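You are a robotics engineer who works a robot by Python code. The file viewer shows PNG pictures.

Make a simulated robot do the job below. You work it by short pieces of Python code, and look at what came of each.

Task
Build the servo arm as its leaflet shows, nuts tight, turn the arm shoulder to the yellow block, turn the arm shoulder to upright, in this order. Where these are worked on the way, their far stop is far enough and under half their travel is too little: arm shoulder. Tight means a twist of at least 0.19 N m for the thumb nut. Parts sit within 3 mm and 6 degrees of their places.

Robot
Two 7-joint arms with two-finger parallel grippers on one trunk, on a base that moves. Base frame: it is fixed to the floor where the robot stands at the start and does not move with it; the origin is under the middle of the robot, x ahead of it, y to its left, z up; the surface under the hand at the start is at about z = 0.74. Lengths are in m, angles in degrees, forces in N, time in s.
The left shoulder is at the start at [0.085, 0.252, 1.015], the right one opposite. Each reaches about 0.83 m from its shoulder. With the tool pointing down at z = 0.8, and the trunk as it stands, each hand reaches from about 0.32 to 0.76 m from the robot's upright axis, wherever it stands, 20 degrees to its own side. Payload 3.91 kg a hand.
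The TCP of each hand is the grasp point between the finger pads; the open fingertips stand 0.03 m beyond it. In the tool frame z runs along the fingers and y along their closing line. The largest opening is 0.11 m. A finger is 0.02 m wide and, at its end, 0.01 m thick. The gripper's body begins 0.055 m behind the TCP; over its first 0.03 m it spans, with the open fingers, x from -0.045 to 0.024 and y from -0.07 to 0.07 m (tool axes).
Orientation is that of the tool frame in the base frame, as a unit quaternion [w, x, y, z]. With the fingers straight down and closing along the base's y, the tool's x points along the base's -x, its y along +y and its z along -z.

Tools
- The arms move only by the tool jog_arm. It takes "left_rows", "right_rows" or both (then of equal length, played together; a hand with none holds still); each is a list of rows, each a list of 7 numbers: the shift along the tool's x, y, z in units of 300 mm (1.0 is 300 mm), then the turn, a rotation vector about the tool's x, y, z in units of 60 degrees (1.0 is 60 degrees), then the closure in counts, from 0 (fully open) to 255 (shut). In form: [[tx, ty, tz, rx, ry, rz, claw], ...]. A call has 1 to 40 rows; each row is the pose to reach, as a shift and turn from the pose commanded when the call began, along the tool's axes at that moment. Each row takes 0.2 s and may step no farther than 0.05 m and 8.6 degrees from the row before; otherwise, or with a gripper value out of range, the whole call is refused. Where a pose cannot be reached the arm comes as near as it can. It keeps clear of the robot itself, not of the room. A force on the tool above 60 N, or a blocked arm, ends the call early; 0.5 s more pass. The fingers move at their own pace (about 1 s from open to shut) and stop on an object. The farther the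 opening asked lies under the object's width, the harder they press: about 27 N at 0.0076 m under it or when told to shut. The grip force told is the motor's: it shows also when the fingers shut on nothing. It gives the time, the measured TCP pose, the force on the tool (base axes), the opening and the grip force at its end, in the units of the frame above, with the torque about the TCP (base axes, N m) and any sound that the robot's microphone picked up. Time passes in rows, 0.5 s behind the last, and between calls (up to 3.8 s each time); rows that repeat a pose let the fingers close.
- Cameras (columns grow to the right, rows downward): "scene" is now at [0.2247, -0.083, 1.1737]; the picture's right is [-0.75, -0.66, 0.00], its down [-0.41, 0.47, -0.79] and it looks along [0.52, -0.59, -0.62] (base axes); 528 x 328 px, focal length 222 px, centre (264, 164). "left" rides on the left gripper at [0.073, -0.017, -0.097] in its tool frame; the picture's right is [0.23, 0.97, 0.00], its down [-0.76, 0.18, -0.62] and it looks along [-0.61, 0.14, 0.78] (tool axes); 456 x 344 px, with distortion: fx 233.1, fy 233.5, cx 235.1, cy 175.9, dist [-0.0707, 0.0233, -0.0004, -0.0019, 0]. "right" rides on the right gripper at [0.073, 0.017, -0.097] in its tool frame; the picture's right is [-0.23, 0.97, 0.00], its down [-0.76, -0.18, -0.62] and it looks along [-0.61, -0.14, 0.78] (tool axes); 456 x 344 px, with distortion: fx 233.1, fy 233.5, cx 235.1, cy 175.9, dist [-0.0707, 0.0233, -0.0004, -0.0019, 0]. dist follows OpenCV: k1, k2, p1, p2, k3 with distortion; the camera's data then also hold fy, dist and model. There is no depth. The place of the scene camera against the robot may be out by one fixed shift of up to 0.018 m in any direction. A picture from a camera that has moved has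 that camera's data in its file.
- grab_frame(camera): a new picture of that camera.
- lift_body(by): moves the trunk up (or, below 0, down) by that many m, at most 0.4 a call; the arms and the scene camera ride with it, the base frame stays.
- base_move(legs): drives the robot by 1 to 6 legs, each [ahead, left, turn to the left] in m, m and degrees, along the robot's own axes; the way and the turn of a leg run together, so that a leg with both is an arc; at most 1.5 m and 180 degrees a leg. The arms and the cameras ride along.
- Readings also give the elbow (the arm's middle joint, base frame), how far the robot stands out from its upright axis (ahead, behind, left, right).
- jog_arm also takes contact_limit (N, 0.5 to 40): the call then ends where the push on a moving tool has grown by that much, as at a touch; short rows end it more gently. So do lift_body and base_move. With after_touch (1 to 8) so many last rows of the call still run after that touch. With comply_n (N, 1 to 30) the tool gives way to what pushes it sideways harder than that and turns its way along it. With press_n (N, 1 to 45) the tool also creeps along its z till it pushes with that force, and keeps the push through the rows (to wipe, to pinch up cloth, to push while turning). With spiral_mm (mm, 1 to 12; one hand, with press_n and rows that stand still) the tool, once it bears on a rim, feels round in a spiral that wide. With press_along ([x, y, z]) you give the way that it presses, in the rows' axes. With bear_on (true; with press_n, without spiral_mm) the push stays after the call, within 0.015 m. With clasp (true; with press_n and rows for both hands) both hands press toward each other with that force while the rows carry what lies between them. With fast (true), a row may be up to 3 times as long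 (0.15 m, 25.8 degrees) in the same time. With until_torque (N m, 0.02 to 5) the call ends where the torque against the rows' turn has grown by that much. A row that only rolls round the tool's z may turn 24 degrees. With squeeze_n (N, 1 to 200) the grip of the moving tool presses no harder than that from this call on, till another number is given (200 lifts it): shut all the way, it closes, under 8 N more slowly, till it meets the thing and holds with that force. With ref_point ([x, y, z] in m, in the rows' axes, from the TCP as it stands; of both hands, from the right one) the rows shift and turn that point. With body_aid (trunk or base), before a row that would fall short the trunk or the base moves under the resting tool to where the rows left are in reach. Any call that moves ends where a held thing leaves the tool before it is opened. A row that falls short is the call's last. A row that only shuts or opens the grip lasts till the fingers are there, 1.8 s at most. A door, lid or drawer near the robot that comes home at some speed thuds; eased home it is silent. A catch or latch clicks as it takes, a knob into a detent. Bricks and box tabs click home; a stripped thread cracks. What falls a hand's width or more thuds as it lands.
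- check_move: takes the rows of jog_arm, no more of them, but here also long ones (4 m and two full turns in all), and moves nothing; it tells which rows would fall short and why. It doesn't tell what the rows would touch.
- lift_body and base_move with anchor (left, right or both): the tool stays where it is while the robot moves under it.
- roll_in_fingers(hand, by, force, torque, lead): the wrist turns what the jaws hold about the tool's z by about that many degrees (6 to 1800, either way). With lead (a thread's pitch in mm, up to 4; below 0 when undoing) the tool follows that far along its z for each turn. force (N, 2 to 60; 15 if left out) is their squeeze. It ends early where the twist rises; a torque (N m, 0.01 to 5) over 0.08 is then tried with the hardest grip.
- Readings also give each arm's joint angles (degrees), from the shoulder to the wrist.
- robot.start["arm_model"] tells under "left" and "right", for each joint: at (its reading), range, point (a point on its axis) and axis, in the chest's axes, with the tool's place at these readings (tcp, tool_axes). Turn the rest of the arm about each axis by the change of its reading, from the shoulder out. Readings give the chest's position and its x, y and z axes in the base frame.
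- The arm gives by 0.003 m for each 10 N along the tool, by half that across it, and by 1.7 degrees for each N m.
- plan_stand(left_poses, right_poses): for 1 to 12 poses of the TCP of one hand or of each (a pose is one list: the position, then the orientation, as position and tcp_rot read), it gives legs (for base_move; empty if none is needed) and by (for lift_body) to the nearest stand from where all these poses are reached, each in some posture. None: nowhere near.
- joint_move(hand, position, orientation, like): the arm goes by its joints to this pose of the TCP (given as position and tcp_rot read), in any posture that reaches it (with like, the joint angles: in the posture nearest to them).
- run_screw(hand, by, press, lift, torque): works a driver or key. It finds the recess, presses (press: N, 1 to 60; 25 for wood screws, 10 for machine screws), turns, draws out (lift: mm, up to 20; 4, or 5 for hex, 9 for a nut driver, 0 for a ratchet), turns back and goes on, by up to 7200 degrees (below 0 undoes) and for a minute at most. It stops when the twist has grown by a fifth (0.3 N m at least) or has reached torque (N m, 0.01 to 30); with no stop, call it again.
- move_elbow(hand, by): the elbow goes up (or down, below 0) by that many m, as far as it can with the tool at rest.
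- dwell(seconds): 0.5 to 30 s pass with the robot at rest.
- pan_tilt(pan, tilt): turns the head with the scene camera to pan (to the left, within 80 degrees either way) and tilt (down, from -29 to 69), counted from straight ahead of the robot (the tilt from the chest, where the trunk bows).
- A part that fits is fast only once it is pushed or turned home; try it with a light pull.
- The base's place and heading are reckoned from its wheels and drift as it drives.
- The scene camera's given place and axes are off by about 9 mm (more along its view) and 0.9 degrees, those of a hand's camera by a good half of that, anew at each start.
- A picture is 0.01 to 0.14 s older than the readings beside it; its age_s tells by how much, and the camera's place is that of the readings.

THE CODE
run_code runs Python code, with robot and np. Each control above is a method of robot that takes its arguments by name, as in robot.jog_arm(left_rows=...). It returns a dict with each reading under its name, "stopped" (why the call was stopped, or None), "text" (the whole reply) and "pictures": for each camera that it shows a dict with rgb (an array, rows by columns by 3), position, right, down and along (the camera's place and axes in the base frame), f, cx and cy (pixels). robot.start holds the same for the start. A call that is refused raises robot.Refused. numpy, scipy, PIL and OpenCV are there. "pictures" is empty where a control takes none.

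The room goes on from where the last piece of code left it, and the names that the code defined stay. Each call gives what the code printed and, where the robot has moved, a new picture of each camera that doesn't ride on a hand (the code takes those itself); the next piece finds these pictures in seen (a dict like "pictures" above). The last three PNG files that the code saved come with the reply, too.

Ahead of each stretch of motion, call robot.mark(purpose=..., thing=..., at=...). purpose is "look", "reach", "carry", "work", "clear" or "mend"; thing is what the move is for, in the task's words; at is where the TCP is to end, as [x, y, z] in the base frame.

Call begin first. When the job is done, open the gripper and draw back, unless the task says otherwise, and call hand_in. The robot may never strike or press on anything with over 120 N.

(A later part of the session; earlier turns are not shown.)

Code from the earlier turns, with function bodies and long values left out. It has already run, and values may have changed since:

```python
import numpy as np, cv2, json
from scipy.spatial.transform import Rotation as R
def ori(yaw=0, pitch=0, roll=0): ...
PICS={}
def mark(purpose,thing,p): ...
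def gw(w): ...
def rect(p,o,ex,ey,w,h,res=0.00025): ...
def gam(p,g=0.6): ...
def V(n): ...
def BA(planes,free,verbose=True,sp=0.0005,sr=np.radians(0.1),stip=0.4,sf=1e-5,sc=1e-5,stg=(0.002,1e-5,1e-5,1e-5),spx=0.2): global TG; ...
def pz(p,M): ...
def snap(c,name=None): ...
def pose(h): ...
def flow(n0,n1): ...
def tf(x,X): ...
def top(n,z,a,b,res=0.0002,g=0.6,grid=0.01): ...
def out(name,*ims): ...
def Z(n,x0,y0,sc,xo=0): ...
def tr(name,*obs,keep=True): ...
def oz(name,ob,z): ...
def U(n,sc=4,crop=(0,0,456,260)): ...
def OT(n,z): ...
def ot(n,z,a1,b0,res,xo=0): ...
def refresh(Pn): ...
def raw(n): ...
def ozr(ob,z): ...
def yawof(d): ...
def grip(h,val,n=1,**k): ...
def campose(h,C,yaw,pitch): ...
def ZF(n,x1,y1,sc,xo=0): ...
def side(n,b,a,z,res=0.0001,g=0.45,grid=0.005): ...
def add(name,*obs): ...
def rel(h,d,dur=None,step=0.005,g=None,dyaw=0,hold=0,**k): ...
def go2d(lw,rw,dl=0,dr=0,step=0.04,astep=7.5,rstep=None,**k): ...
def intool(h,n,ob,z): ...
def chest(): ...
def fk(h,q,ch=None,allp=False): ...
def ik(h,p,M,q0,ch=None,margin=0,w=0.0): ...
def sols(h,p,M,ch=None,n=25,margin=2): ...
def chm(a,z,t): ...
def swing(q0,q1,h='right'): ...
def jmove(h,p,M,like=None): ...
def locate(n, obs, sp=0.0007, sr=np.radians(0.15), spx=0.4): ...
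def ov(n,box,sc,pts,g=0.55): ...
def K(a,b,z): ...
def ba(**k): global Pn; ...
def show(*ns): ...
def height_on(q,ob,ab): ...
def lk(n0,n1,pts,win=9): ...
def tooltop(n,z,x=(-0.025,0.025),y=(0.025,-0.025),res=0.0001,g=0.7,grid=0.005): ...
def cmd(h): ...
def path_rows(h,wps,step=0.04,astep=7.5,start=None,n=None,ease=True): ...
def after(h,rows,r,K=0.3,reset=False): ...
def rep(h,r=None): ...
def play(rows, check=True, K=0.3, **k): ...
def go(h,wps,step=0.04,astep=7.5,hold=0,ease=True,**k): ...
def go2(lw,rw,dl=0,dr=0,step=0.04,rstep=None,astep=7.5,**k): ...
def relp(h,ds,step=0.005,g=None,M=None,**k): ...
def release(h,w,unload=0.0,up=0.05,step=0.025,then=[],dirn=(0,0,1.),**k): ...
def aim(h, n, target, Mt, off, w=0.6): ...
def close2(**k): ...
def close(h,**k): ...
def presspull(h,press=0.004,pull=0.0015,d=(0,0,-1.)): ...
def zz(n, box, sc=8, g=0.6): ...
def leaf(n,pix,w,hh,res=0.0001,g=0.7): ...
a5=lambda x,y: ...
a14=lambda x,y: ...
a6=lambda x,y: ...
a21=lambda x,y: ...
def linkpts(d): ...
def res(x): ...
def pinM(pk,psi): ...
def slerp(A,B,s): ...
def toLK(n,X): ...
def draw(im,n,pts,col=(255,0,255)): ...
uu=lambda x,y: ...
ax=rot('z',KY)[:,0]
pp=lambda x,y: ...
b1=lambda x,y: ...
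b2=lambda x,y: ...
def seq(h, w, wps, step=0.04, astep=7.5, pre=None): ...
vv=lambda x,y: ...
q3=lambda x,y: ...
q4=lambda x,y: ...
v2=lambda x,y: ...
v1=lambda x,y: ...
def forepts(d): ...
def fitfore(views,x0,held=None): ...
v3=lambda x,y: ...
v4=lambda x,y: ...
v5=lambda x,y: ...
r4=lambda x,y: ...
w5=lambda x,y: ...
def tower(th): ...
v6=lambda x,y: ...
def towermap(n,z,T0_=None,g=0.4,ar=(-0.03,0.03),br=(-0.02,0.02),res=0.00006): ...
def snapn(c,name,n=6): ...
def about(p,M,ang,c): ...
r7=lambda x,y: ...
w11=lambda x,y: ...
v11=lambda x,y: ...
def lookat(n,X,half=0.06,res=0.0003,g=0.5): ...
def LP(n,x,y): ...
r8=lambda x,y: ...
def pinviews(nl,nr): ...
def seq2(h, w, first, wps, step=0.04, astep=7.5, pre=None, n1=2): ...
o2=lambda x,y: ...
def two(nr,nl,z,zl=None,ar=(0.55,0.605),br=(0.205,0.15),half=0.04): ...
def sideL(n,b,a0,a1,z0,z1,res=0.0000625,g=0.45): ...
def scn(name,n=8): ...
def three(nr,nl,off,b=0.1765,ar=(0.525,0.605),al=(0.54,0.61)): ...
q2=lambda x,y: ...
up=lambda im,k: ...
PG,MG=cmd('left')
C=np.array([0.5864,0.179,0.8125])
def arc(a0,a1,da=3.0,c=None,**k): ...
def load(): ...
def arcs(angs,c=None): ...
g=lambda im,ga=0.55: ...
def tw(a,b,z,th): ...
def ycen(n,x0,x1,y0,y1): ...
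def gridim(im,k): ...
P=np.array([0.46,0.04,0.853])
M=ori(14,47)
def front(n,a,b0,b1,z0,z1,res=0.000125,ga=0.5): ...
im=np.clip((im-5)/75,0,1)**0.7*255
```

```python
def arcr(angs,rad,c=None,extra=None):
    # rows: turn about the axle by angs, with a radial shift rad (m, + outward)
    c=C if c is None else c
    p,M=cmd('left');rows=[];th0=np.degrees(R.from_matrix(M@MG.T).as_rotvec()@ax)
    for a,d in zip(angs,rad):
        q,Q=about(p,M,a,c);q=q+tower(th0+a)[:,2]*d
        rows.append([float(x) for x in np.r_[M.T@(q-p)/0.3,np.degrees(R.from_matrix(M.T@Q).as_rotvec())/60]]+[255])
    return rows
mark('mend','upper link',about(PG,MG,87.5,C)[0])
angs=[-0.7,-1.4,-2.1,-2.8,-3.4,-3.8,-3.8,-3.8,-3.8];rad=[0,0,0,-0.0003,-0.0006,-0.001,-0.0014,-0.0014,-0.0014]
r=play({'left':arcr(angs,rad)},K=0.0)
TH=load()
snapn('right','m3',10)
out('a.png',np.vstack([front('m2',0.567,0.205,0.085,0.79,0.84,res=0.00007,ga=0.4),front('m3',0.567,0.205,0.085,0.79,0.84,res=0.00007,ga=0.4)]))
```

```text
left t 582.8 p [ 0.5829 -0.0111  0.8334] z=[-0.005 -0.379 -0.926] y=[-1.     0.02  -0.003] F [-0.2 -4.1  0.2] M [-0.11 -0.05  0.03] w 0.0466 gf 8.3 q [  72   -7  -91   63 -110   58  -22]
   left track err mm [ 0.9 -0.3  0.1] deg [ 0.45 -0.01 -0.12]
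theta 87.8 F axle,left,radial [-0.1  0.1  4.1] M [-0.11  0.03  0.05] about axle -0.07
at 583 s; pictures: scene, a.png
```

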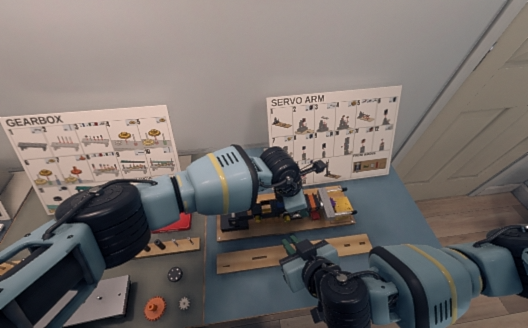

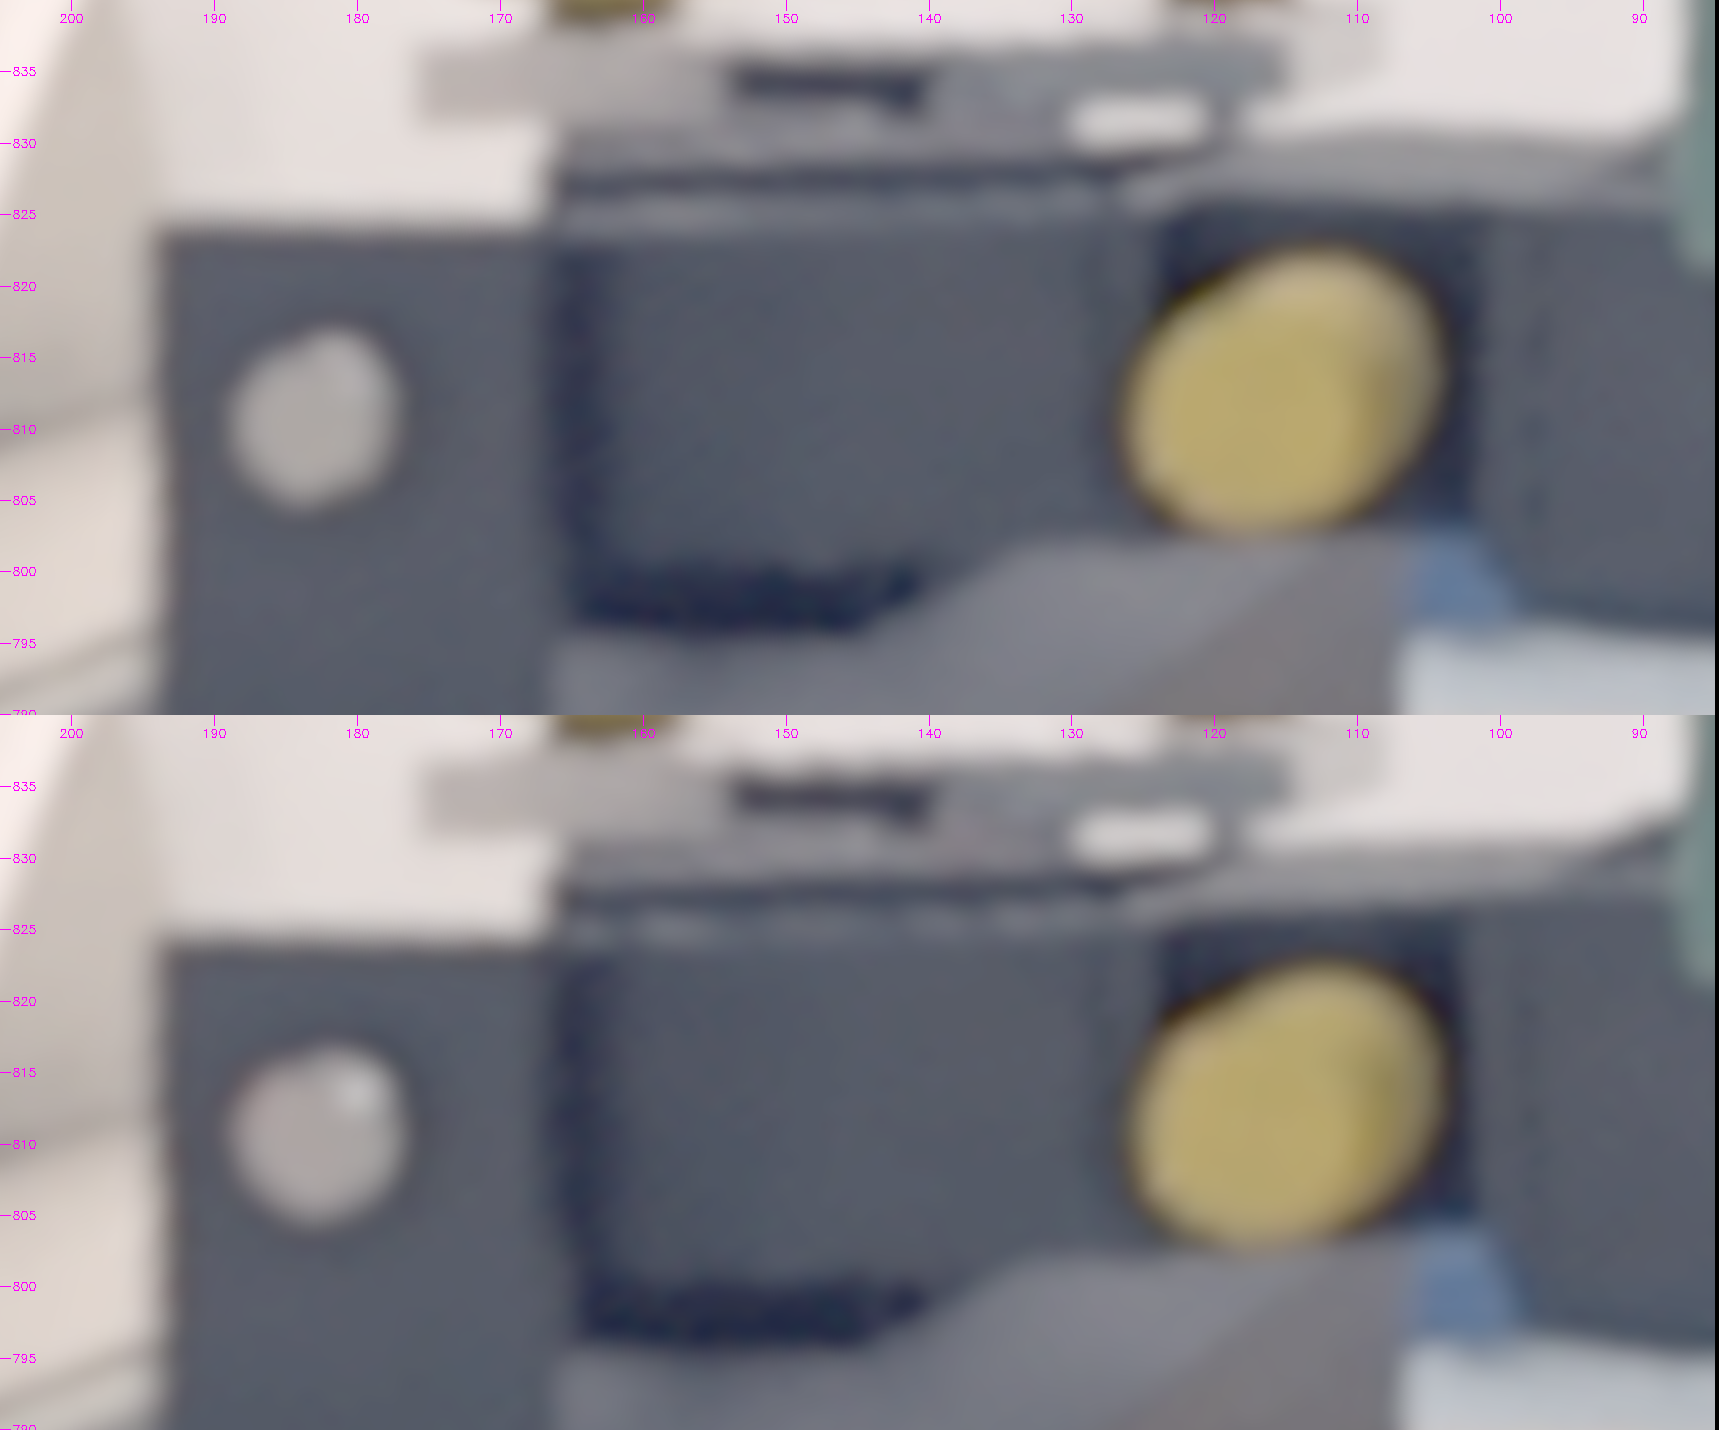

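```python
r=play({'left':arcr([0,0,0,0,0],[-0.001,-0.002,-0.0028,-0.0028,-0.0028])},K=0.0,check=False)
TH=load()
snapn('right','m4',10);snapn('left','m4l',2)
out('a.png',np.vstack([front('m3',0.567,0.205,0.085,0.79,0.84,res=0.00007,ga=0.4),front('m4',0.567,0.205,0.085,0.79,0.84,res=0.00007,ga=0.4)]))
```

```text
left t 583.9 p [ 0.5821 -0.0104  0.8333] z=[-0.005 -0.381 -0.924] y=[-1.     0.021 -0.003] F [ 0.4 -8.7  0.1] M [-0.08 -0.03 -0.05] w 0.0466 gf 8.1 q [  72   -6  -91   63 -110   58  -22]
   left track err mm [ 0.  -2.4  0.2] deg [ 0.28 -0.01 -0.16]
theta 87.6 F axle,left,radial [ 0.5 -0.3  8.7] M [-0.08 -0.05  0.03] about axle 0.08
at 584 s; pictures: scene, a.png
```

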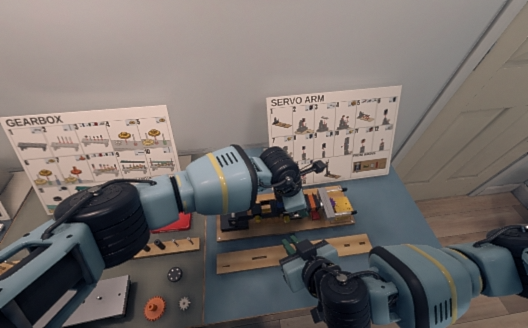

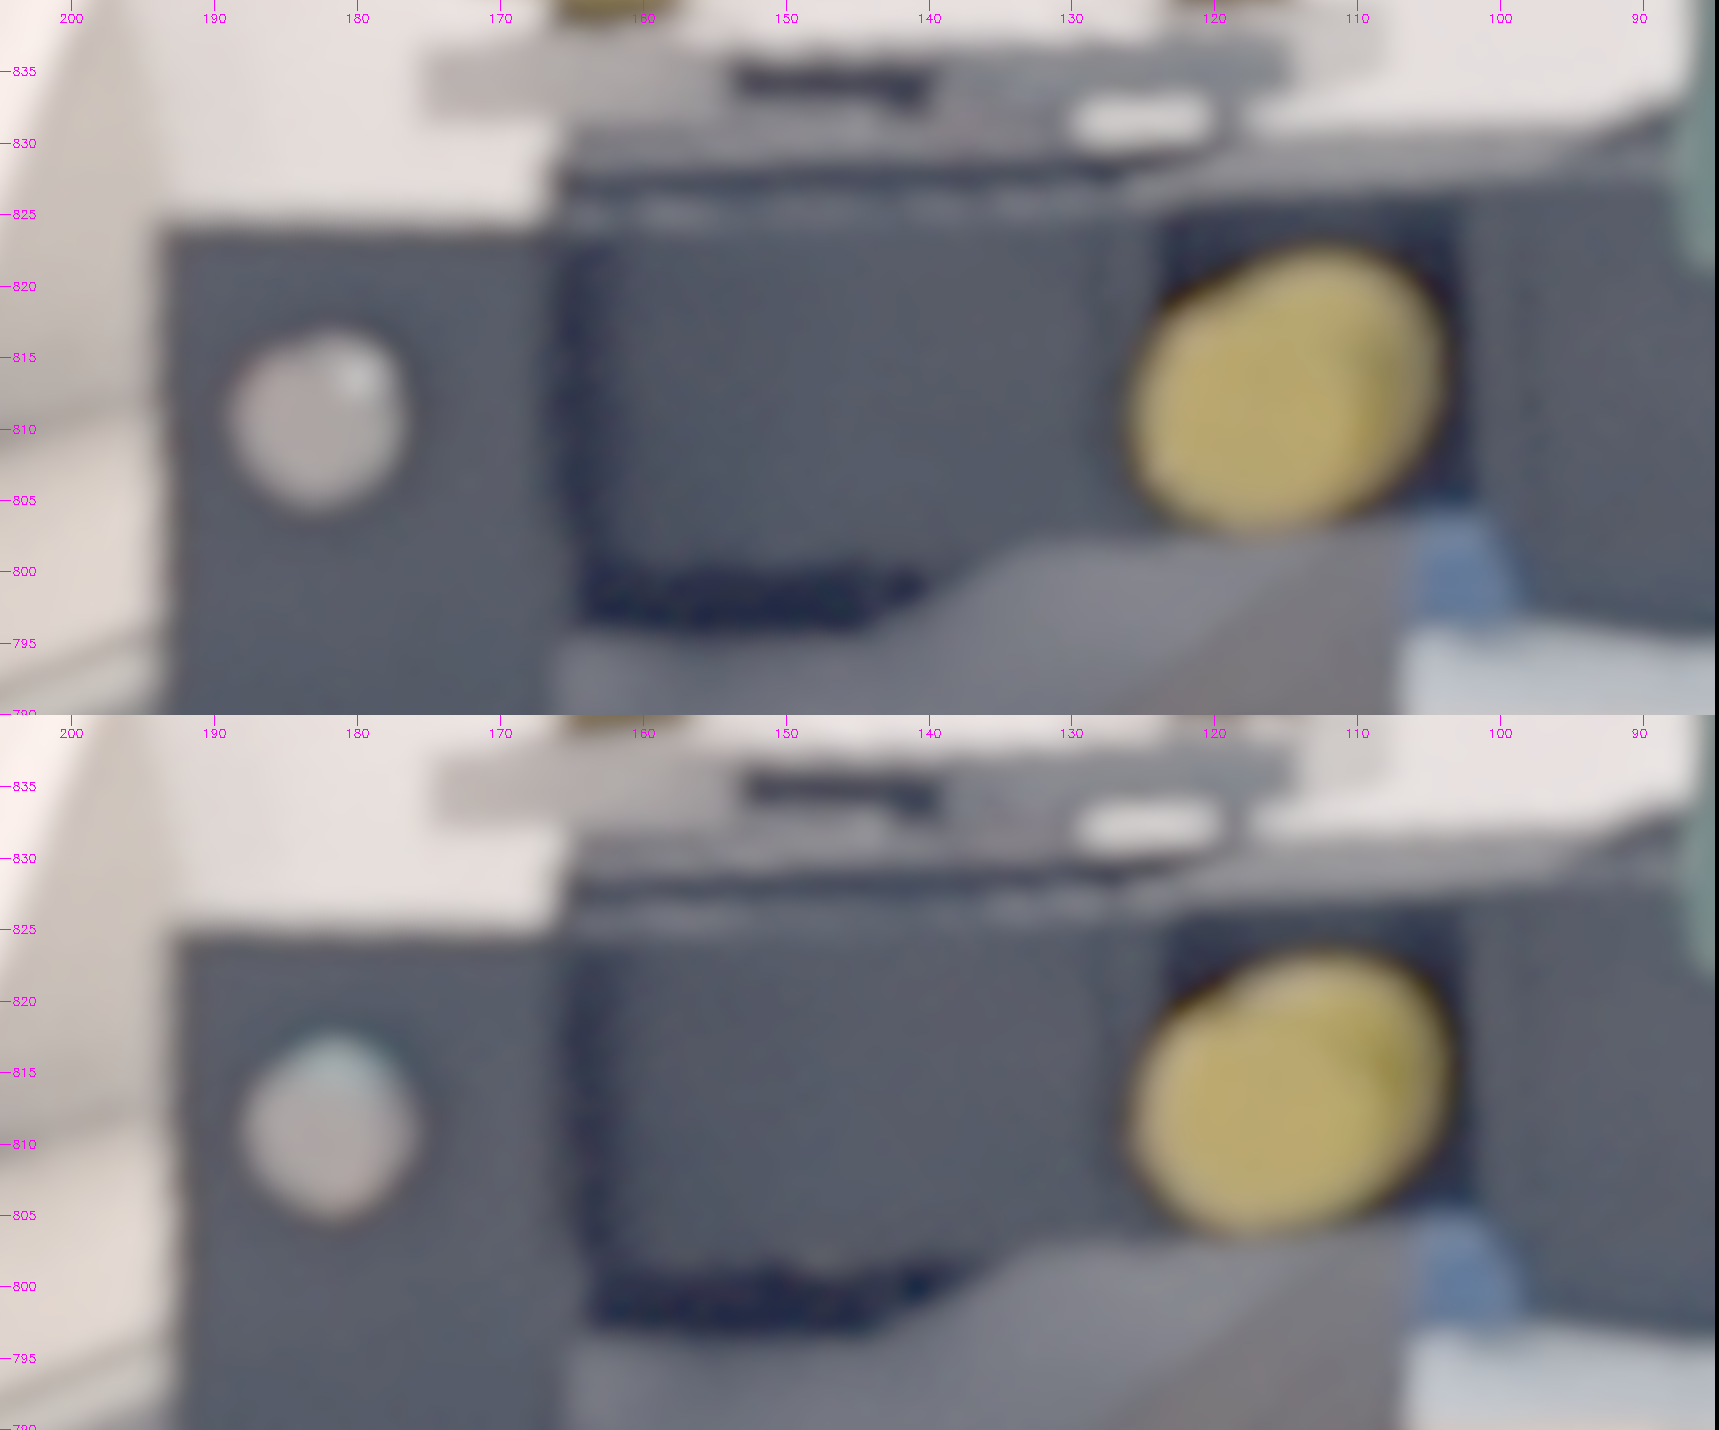

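```python
r=play({'left':arcr([0]*9,[0,0,-0.001,-0.002,-0.003,-0.004,-0.004,-0.004,-0.004])},K=0.0,check=False,squeeze_n=22)
TH=load()
snapn('right','m5',10);snapn('left','m5l',2)
out('a.png',np.vstack([front('m4',0.567,0.205,0.085,0.79,0.84,res=0.00007,ga=0.4),front('m5',0.567,0.205,0.085,0.79,0.84,res=0.00007,ga=0.4)]))
out('b.png',up(g(PICS['k7']['rgb'][::-1,::-1][110:344,130:310]),4),up(g(PICS['m5l']['rgb'][::-1,::-1][110:344,130:310]),4))
```

```text
left t 585.8 p [ 0.5819 -0.0111  0.8337] z=[-0.003 -0.391 -0.92 ] y=[-1.     0.022 -0.006] F [  1.8 -15.9  -0.2] M [-0.05 -0.   -0.18] w 0.0463 gf 20.9 q [  72   -6  -91   64 -110   58  -22]
   left track err mm [-0.2 -7.1  0.7] deg [-0.34 -0.15 -0.23]
theta 87.0 F axle,left,radial [ 2.1 -1.  15.8] M [-0.05 -0.18 -0.01] about axle 0.32
at 586 s; pictures: scene, a.png, b.png
```

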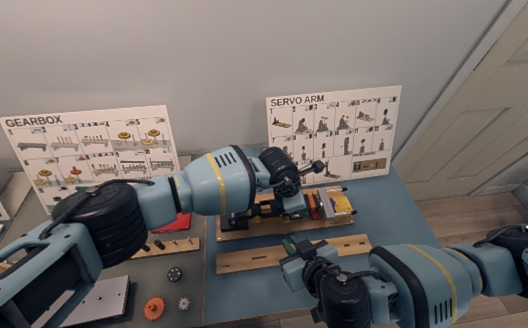

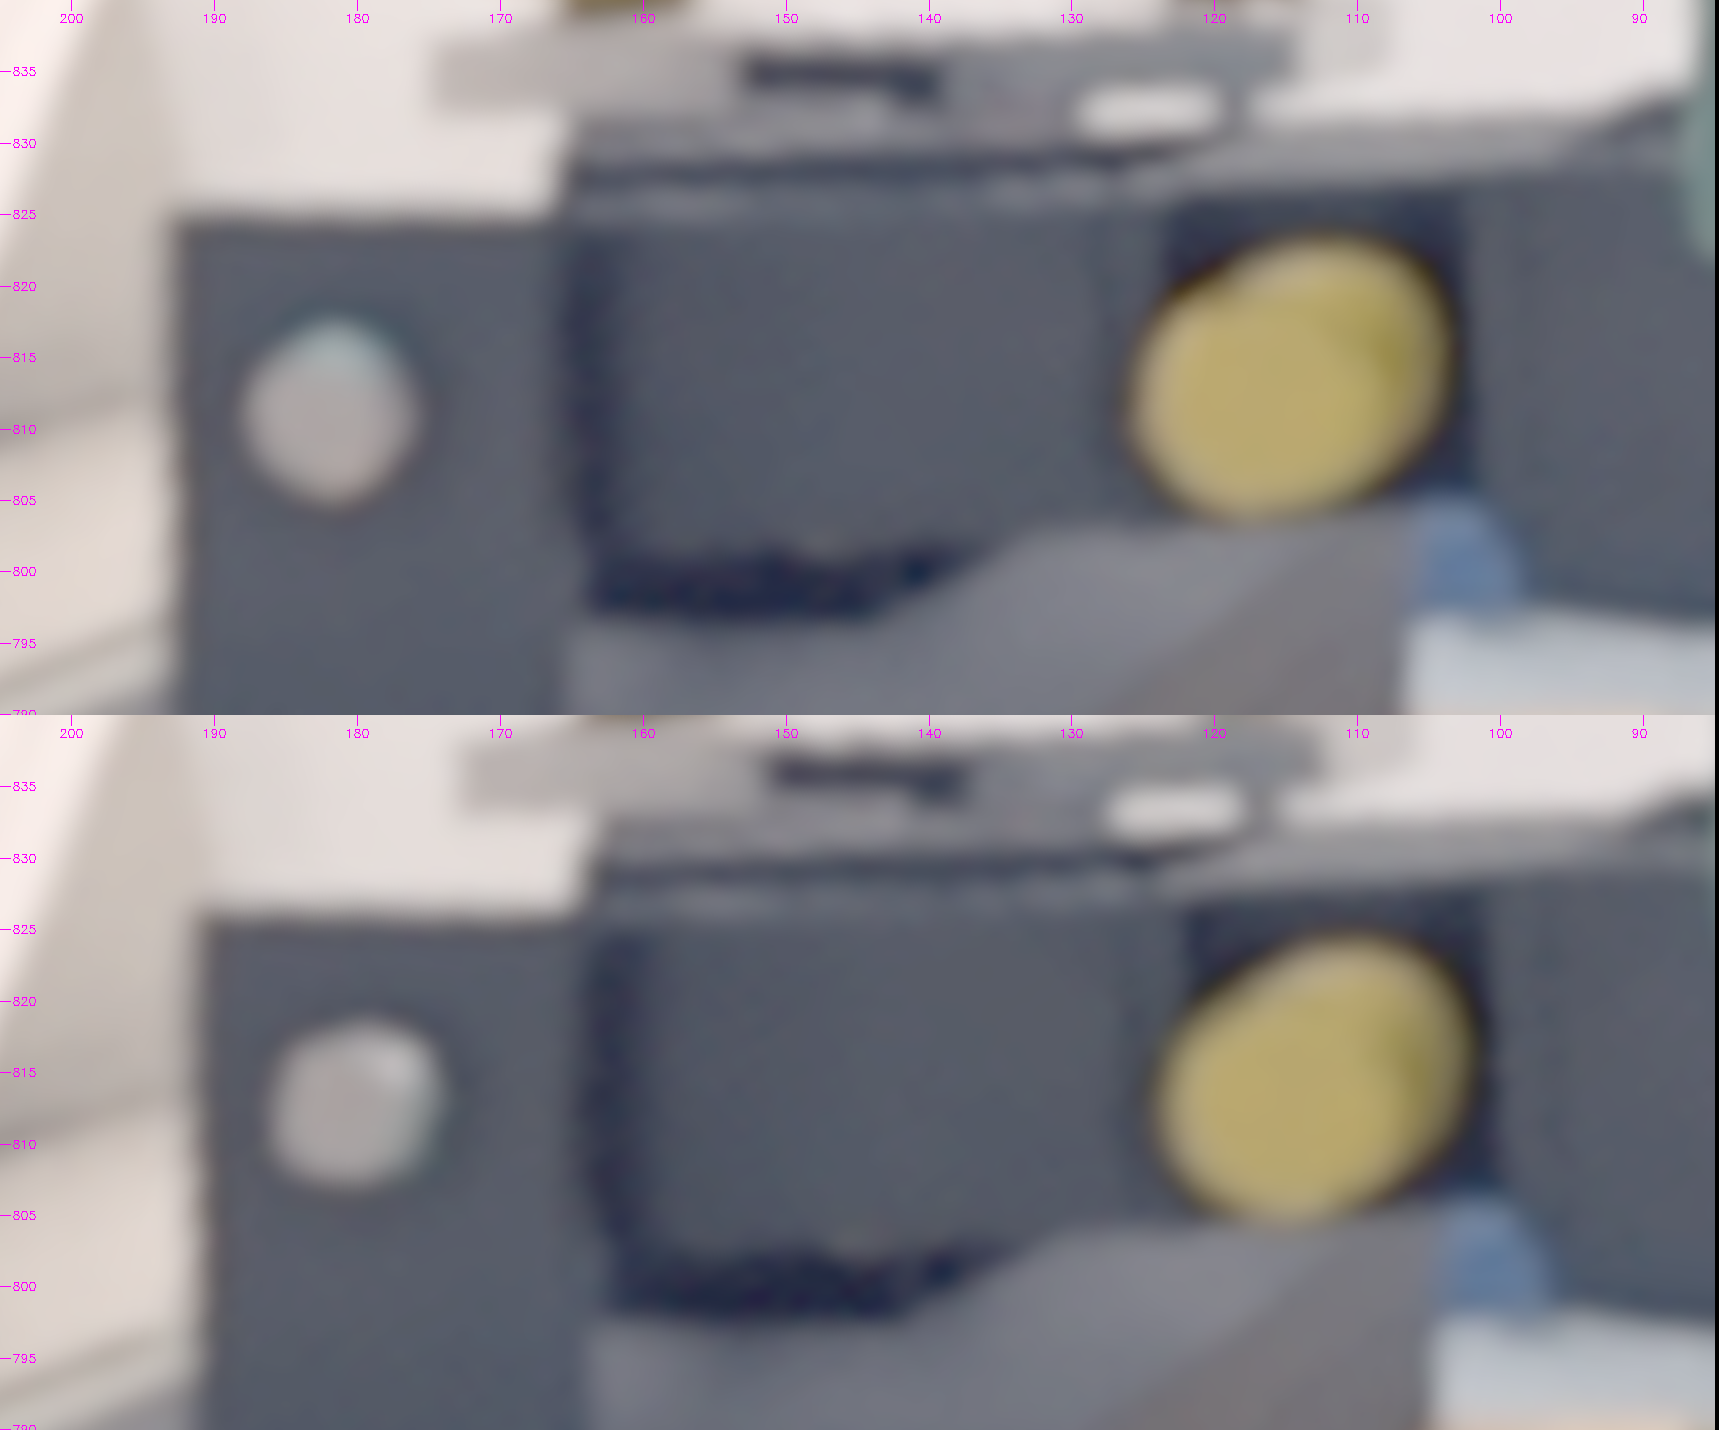

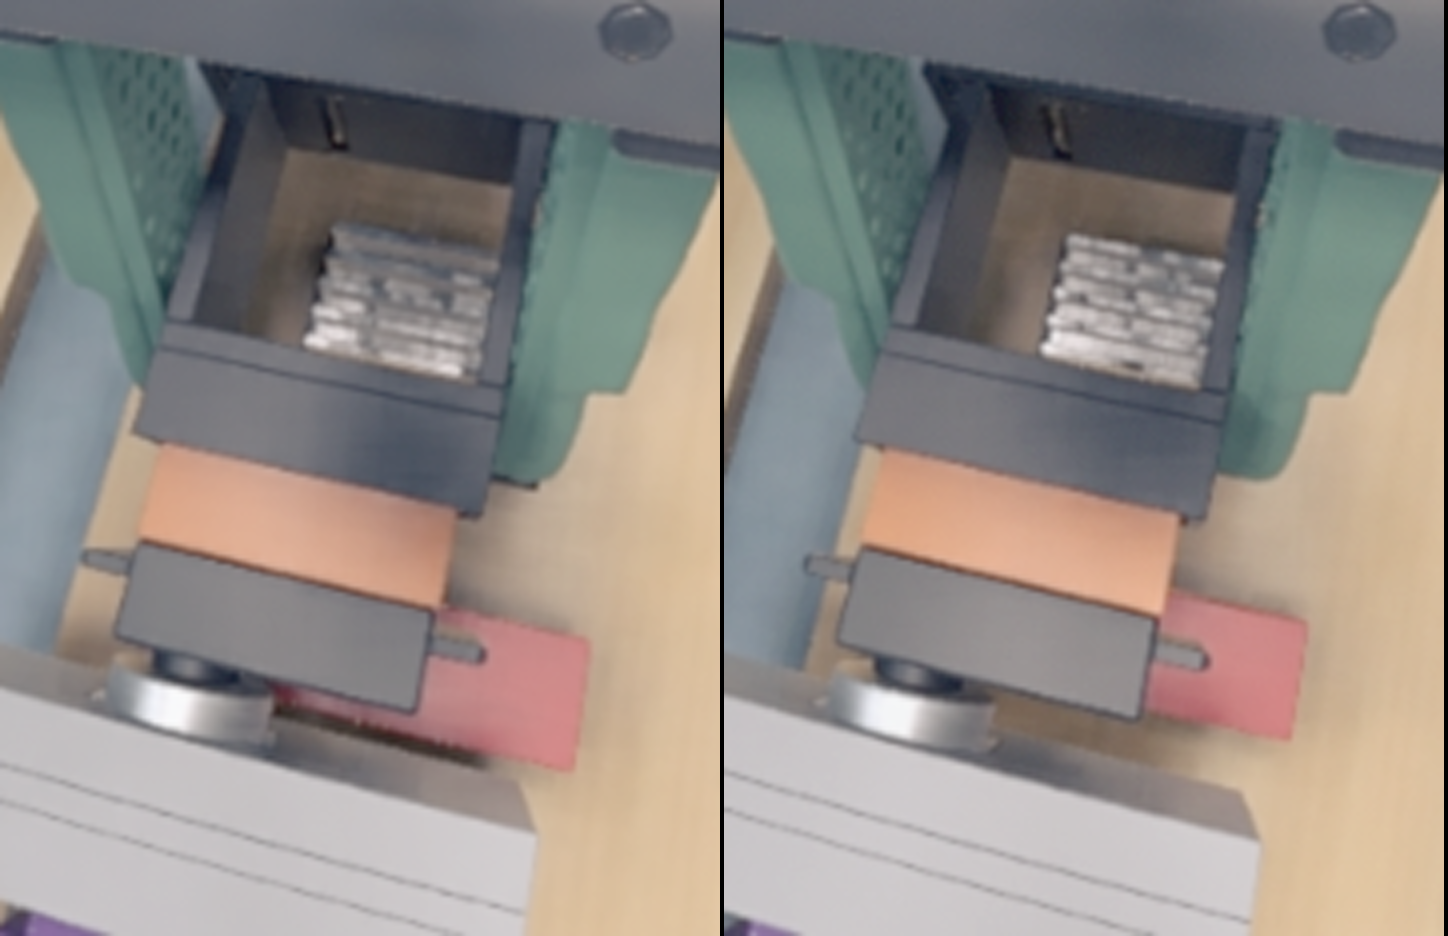

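```python
mark('mend','upper link',PG)
angs=[0,0,0]+list(np.arange(-1,-12.1,-1.0));rad=[0.003,0.0055,0.0065]+[0.0065]*12
r=play({'left':arcr(angs,rad)},K=0.0,squeeze_n=10)
TH=load()
snapn('right','m6',10);snapn('left','m6l',2)
out('a.png',np.vstack([front('m5',0.567,0.205,0.085,0.79,0.855,res=0.00007,ga=0.4),front('m6',0.567,0.205,0.085,0.79,0.855,res=0.00007,ga=0.4)]))
```

```text
left t 589.1 p [ 0.5826 -0.0038  0.8704] z=[-0.01  -0.566 -0.825] y=[-1.     0.018 -0.   ] F [-1.2 -6.4  0.7] M [-0.03 -0.09  0.03] w 0.0468 gf 11.7 q [  71    2  -86   74 -108   52  -23]
   left track err mm [ 0.4 -1.8 -1.8] deg [ 0.26  0.16 -0.05]
theta 75.6 F axle,left,radial [-1.1 -0.9  6.4] M [-0.03  0.01  0.1 ] about axle 0.22
at 589 s; pictures: scene, a.png
```

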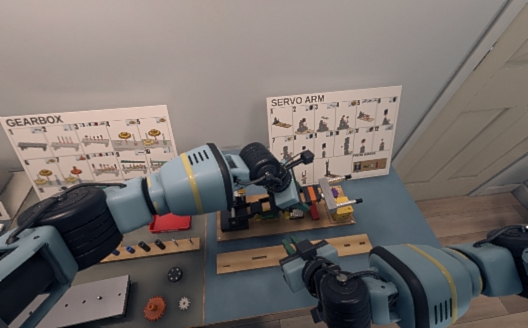

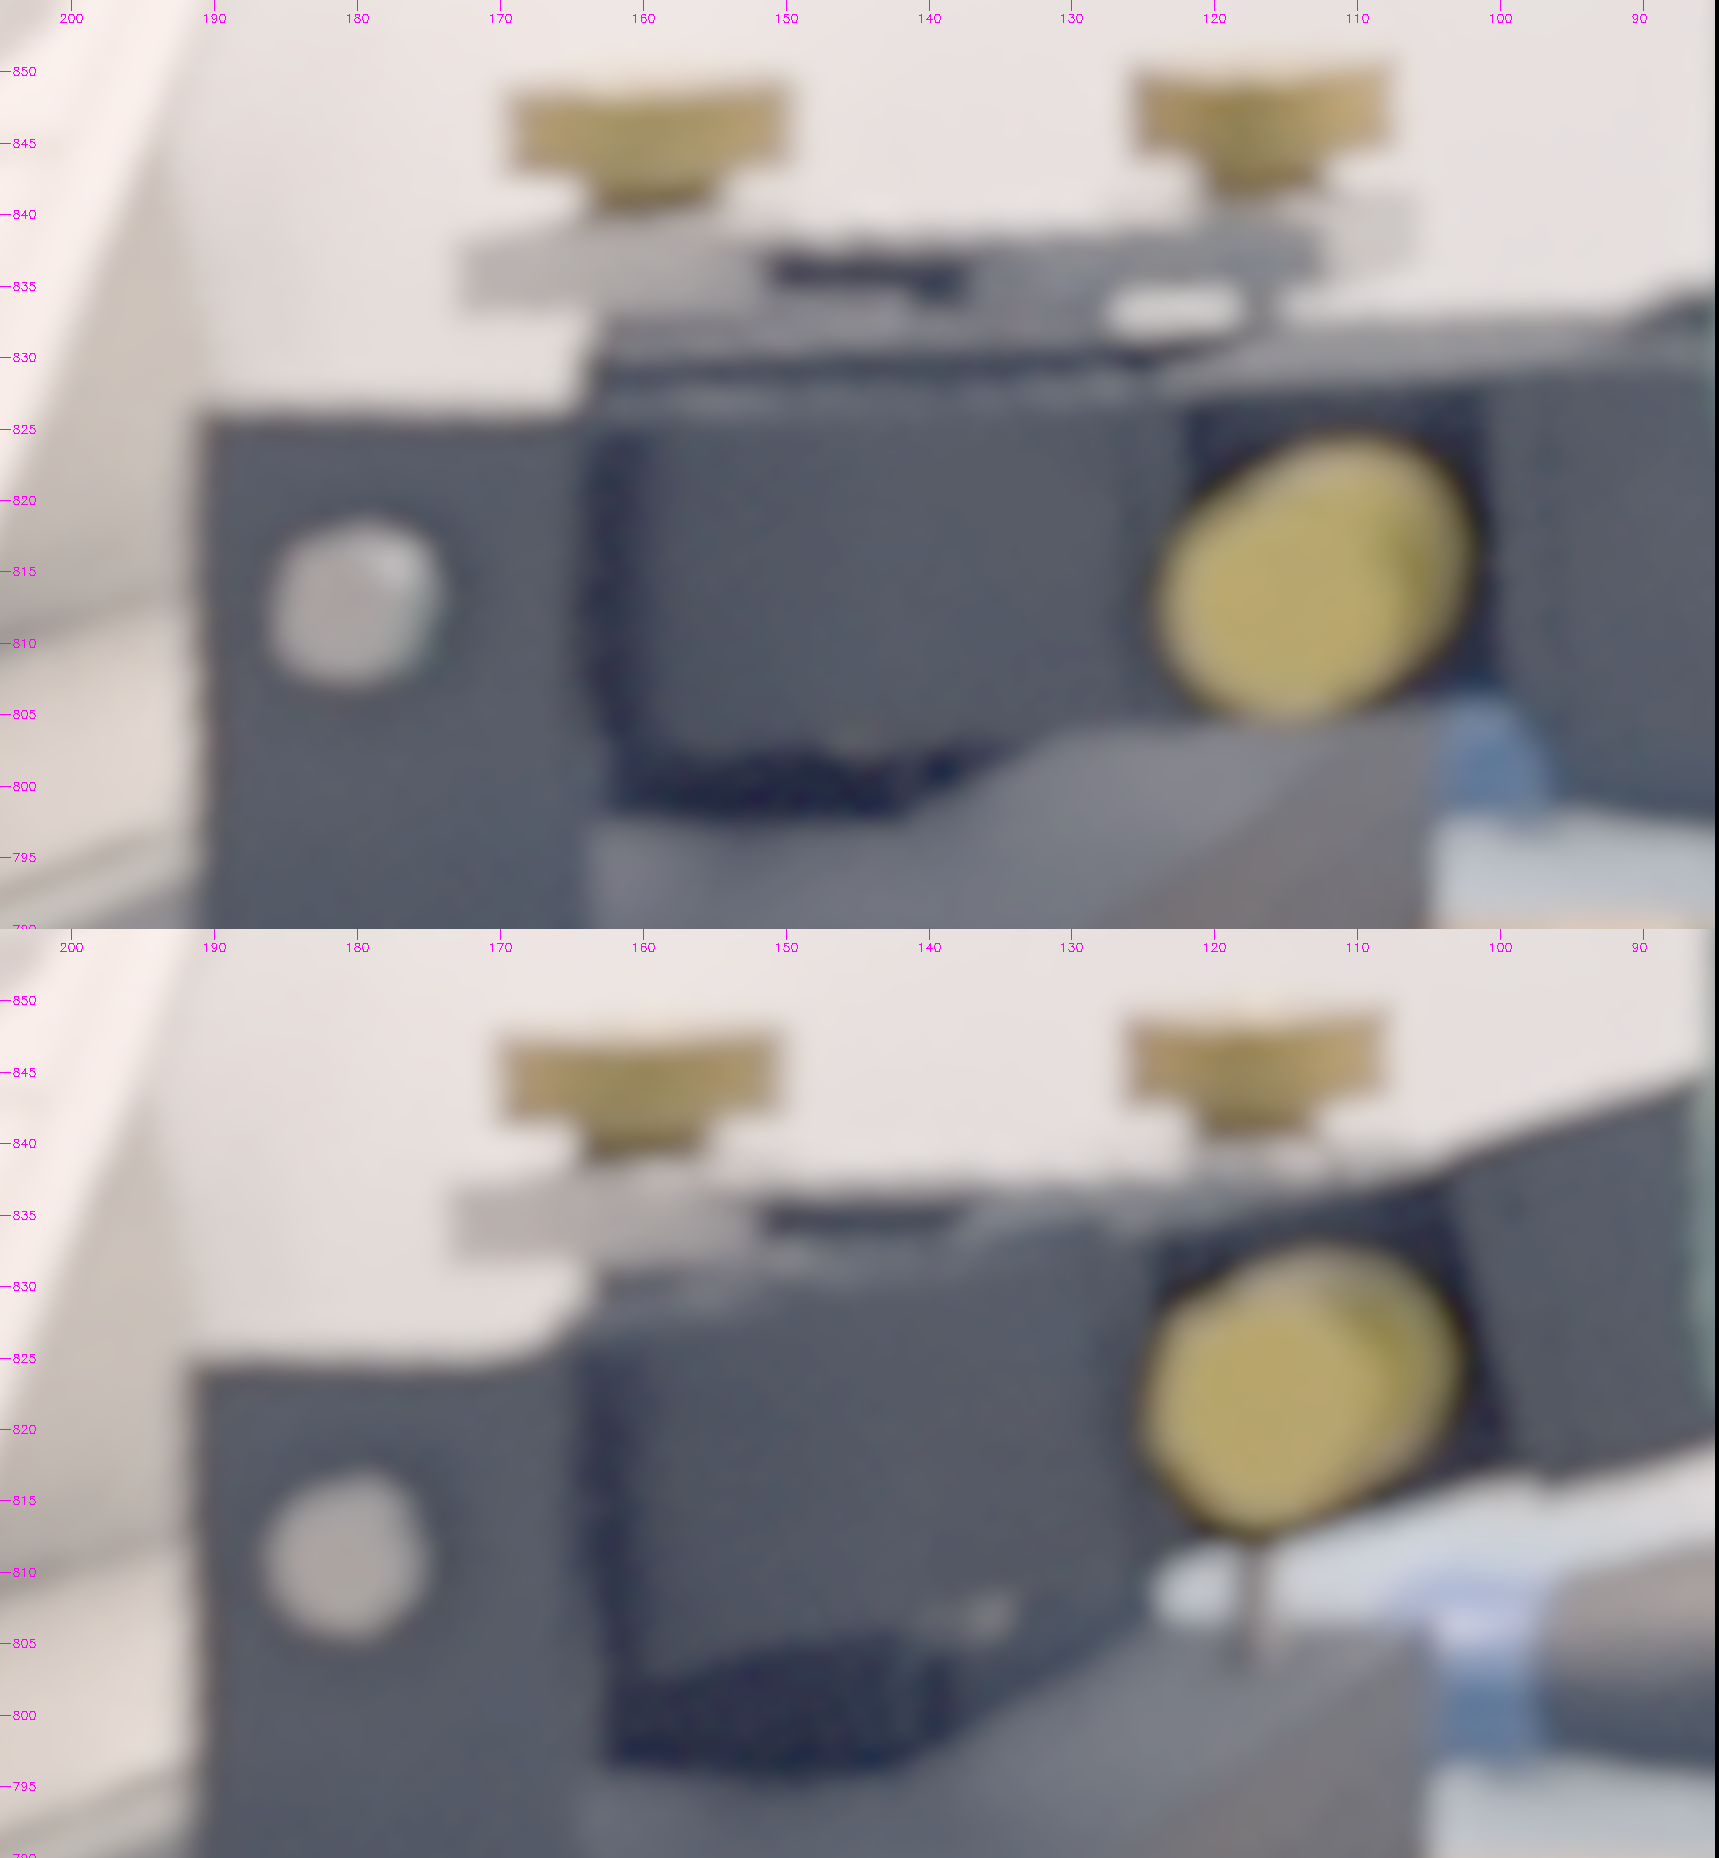

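```python
angs=np.r_[np.arange(-2,-70.1,-2.5),[-71.5,-73,-74.5,-75.6]];rad=np.minimum(0.0015,0.0004*np.arange(1,len(angs)+1))
print(len(angs))
r=play({'left':arcr(angs,rad)},K=0.0,contact_limit=8)
TH=load()
snapn('right','m7',8);snapn('left','m7l',2)
out('a.png',up(g(PICS['m7']['rgb'][::-1,::-1],0.7),2),up(g(PICS['m7l']['rgb'][::-1,::-1],0.7),2))
out('b.png',front('m7',0.567,0.225,0.135,0.79,0.91,res=0.0001,ga=0.4))
```

```text
32
left t 599.6 p [0.5854 0.1928 1.0046] z=[-0.012 -0.942  0.336] y=[-1.     0.013  0.   ] F [ 1.1 -3.6 -3.6] M [ 0.17 -0.08  0.04] w 0.0468 gf 11.2 q [ 32  21 -34  87 -41  62 -98]
   left track err mm [-0.1  1.   0.4] deg [0.67 0.05 0.09]
theta 0.4 F axle,left,radial [ 1.1 -3.6 -3.6] M [ 0.17 -0.08  0.04] about axle 0.81
at 600 s; pictures: scene, a.png, b.png
```

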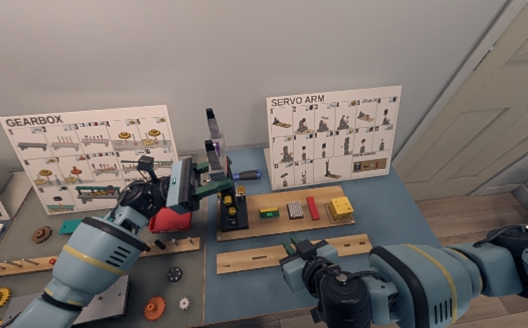

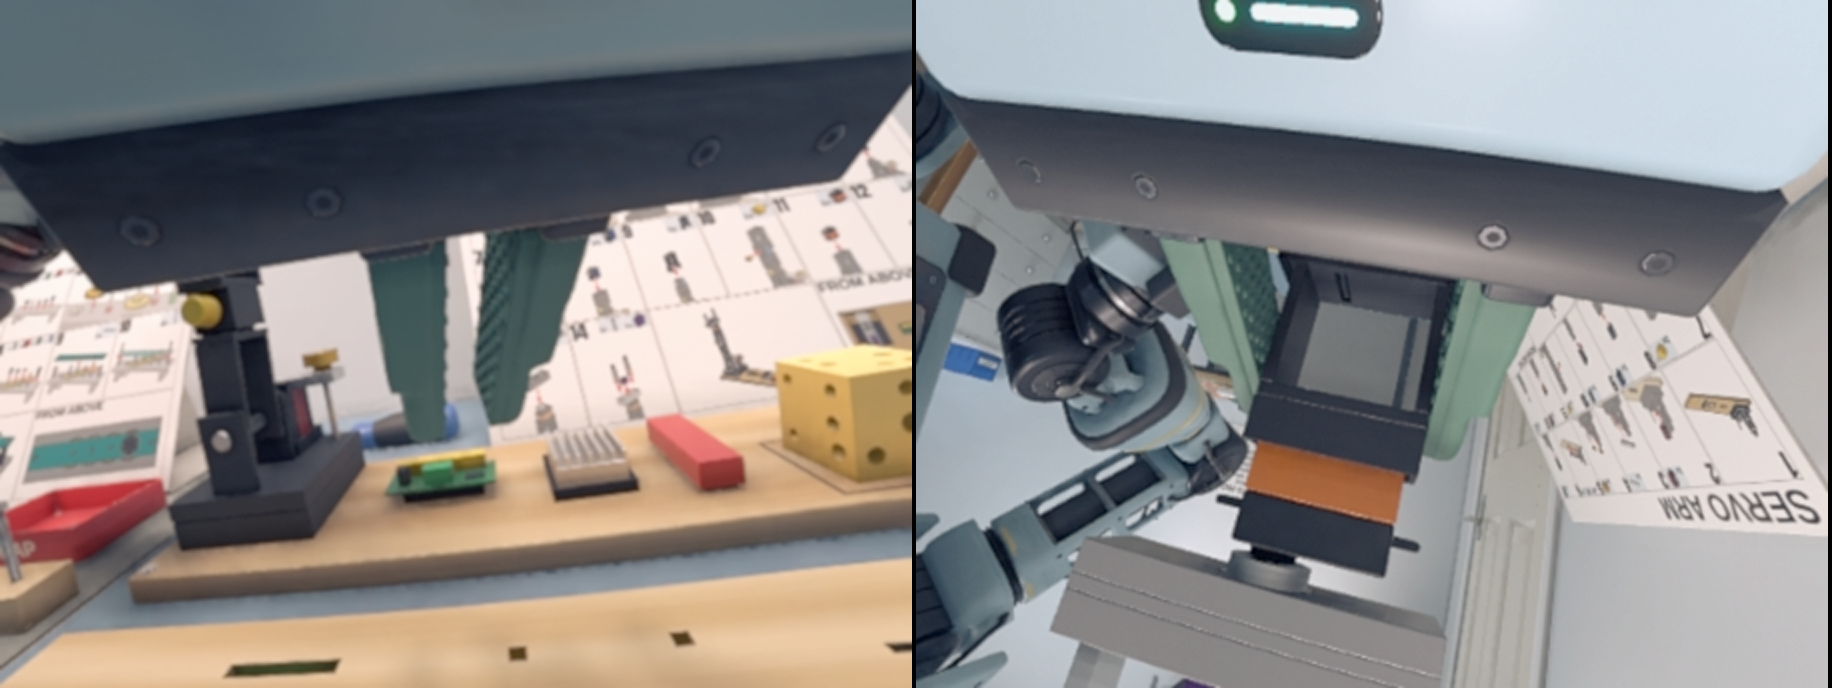

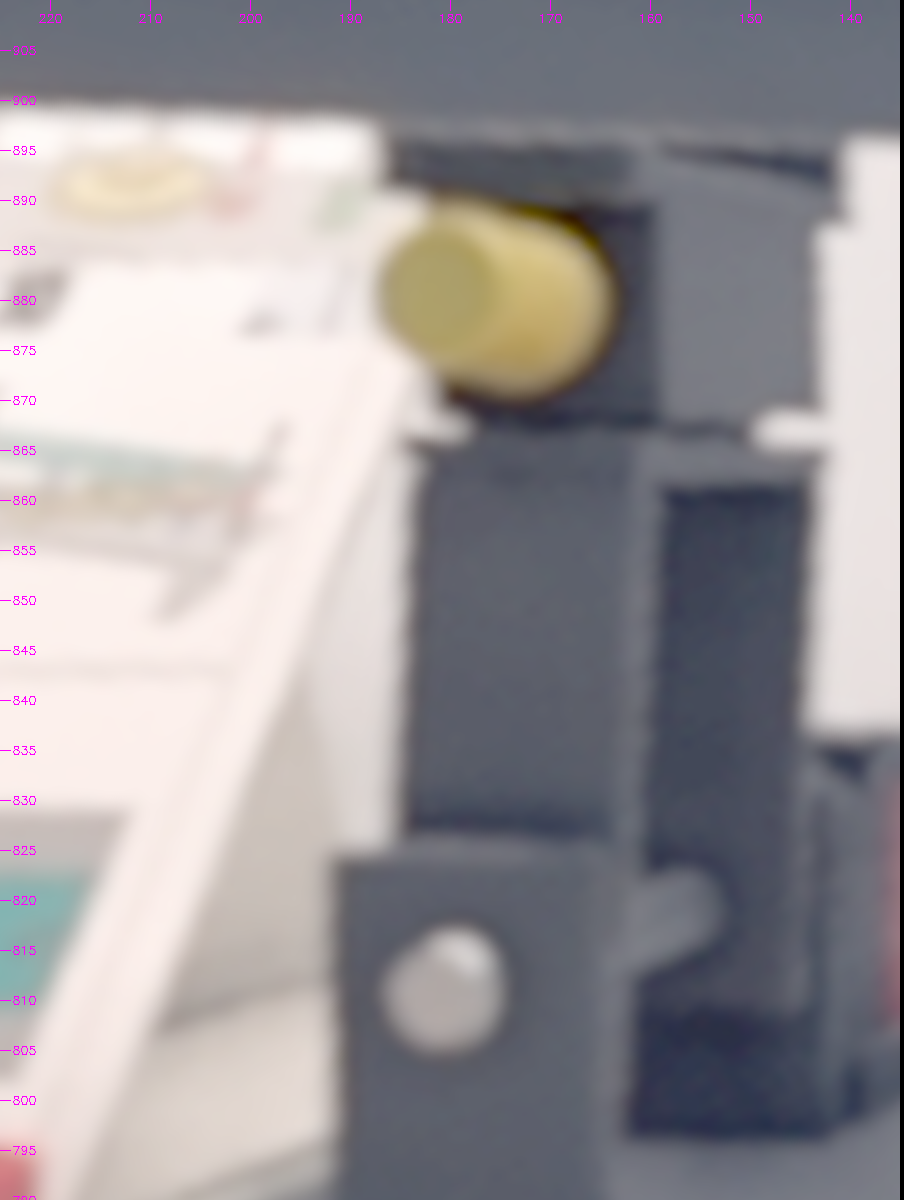

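```python
angs=[0.8,1.6,2.4,3.2,3.2,3.2,3.2,3.2,3.2,3.2];rad=[0,0,0,0,-0.0015,-0.003,-0.0045,-0.0055,-0.0055,-0.0055]
r=play({'left':arcr(angs,rad)},K=0.0)
TH=load()
snapn('right','m8',8);snapn('left','m8l',2)
out('b.png',front('m7',0.567,0.205,0.135,0.80,0.90,res=0.0001,ga=0.4),front('m8',0.567,0.205,0.135,0.80,0.90,res=0.0001,ga=0.4))
```

```text
left t 601.7 p [0.5856 0.1827 1.0037] z=[-0.015 -0.957  0.29 ] y=[-1.     0.015 -0.001] F [ 0.1 -0.1  4.7] M [0.06 0.02 0.  ] w 0.0468 gf 10.5 q [ 33  21 -36  88 -43  60 -96]
   left track err mm [0.2 1.3 4.6] deg [ 0.24  0.   -0.03]
theta 3.1 F axle,left,radial [0.1 0.2 4.7] M [ 0.06  0.02 -0.  ] about axle 0.09
at 602 s; pictures: scene, b.png
```

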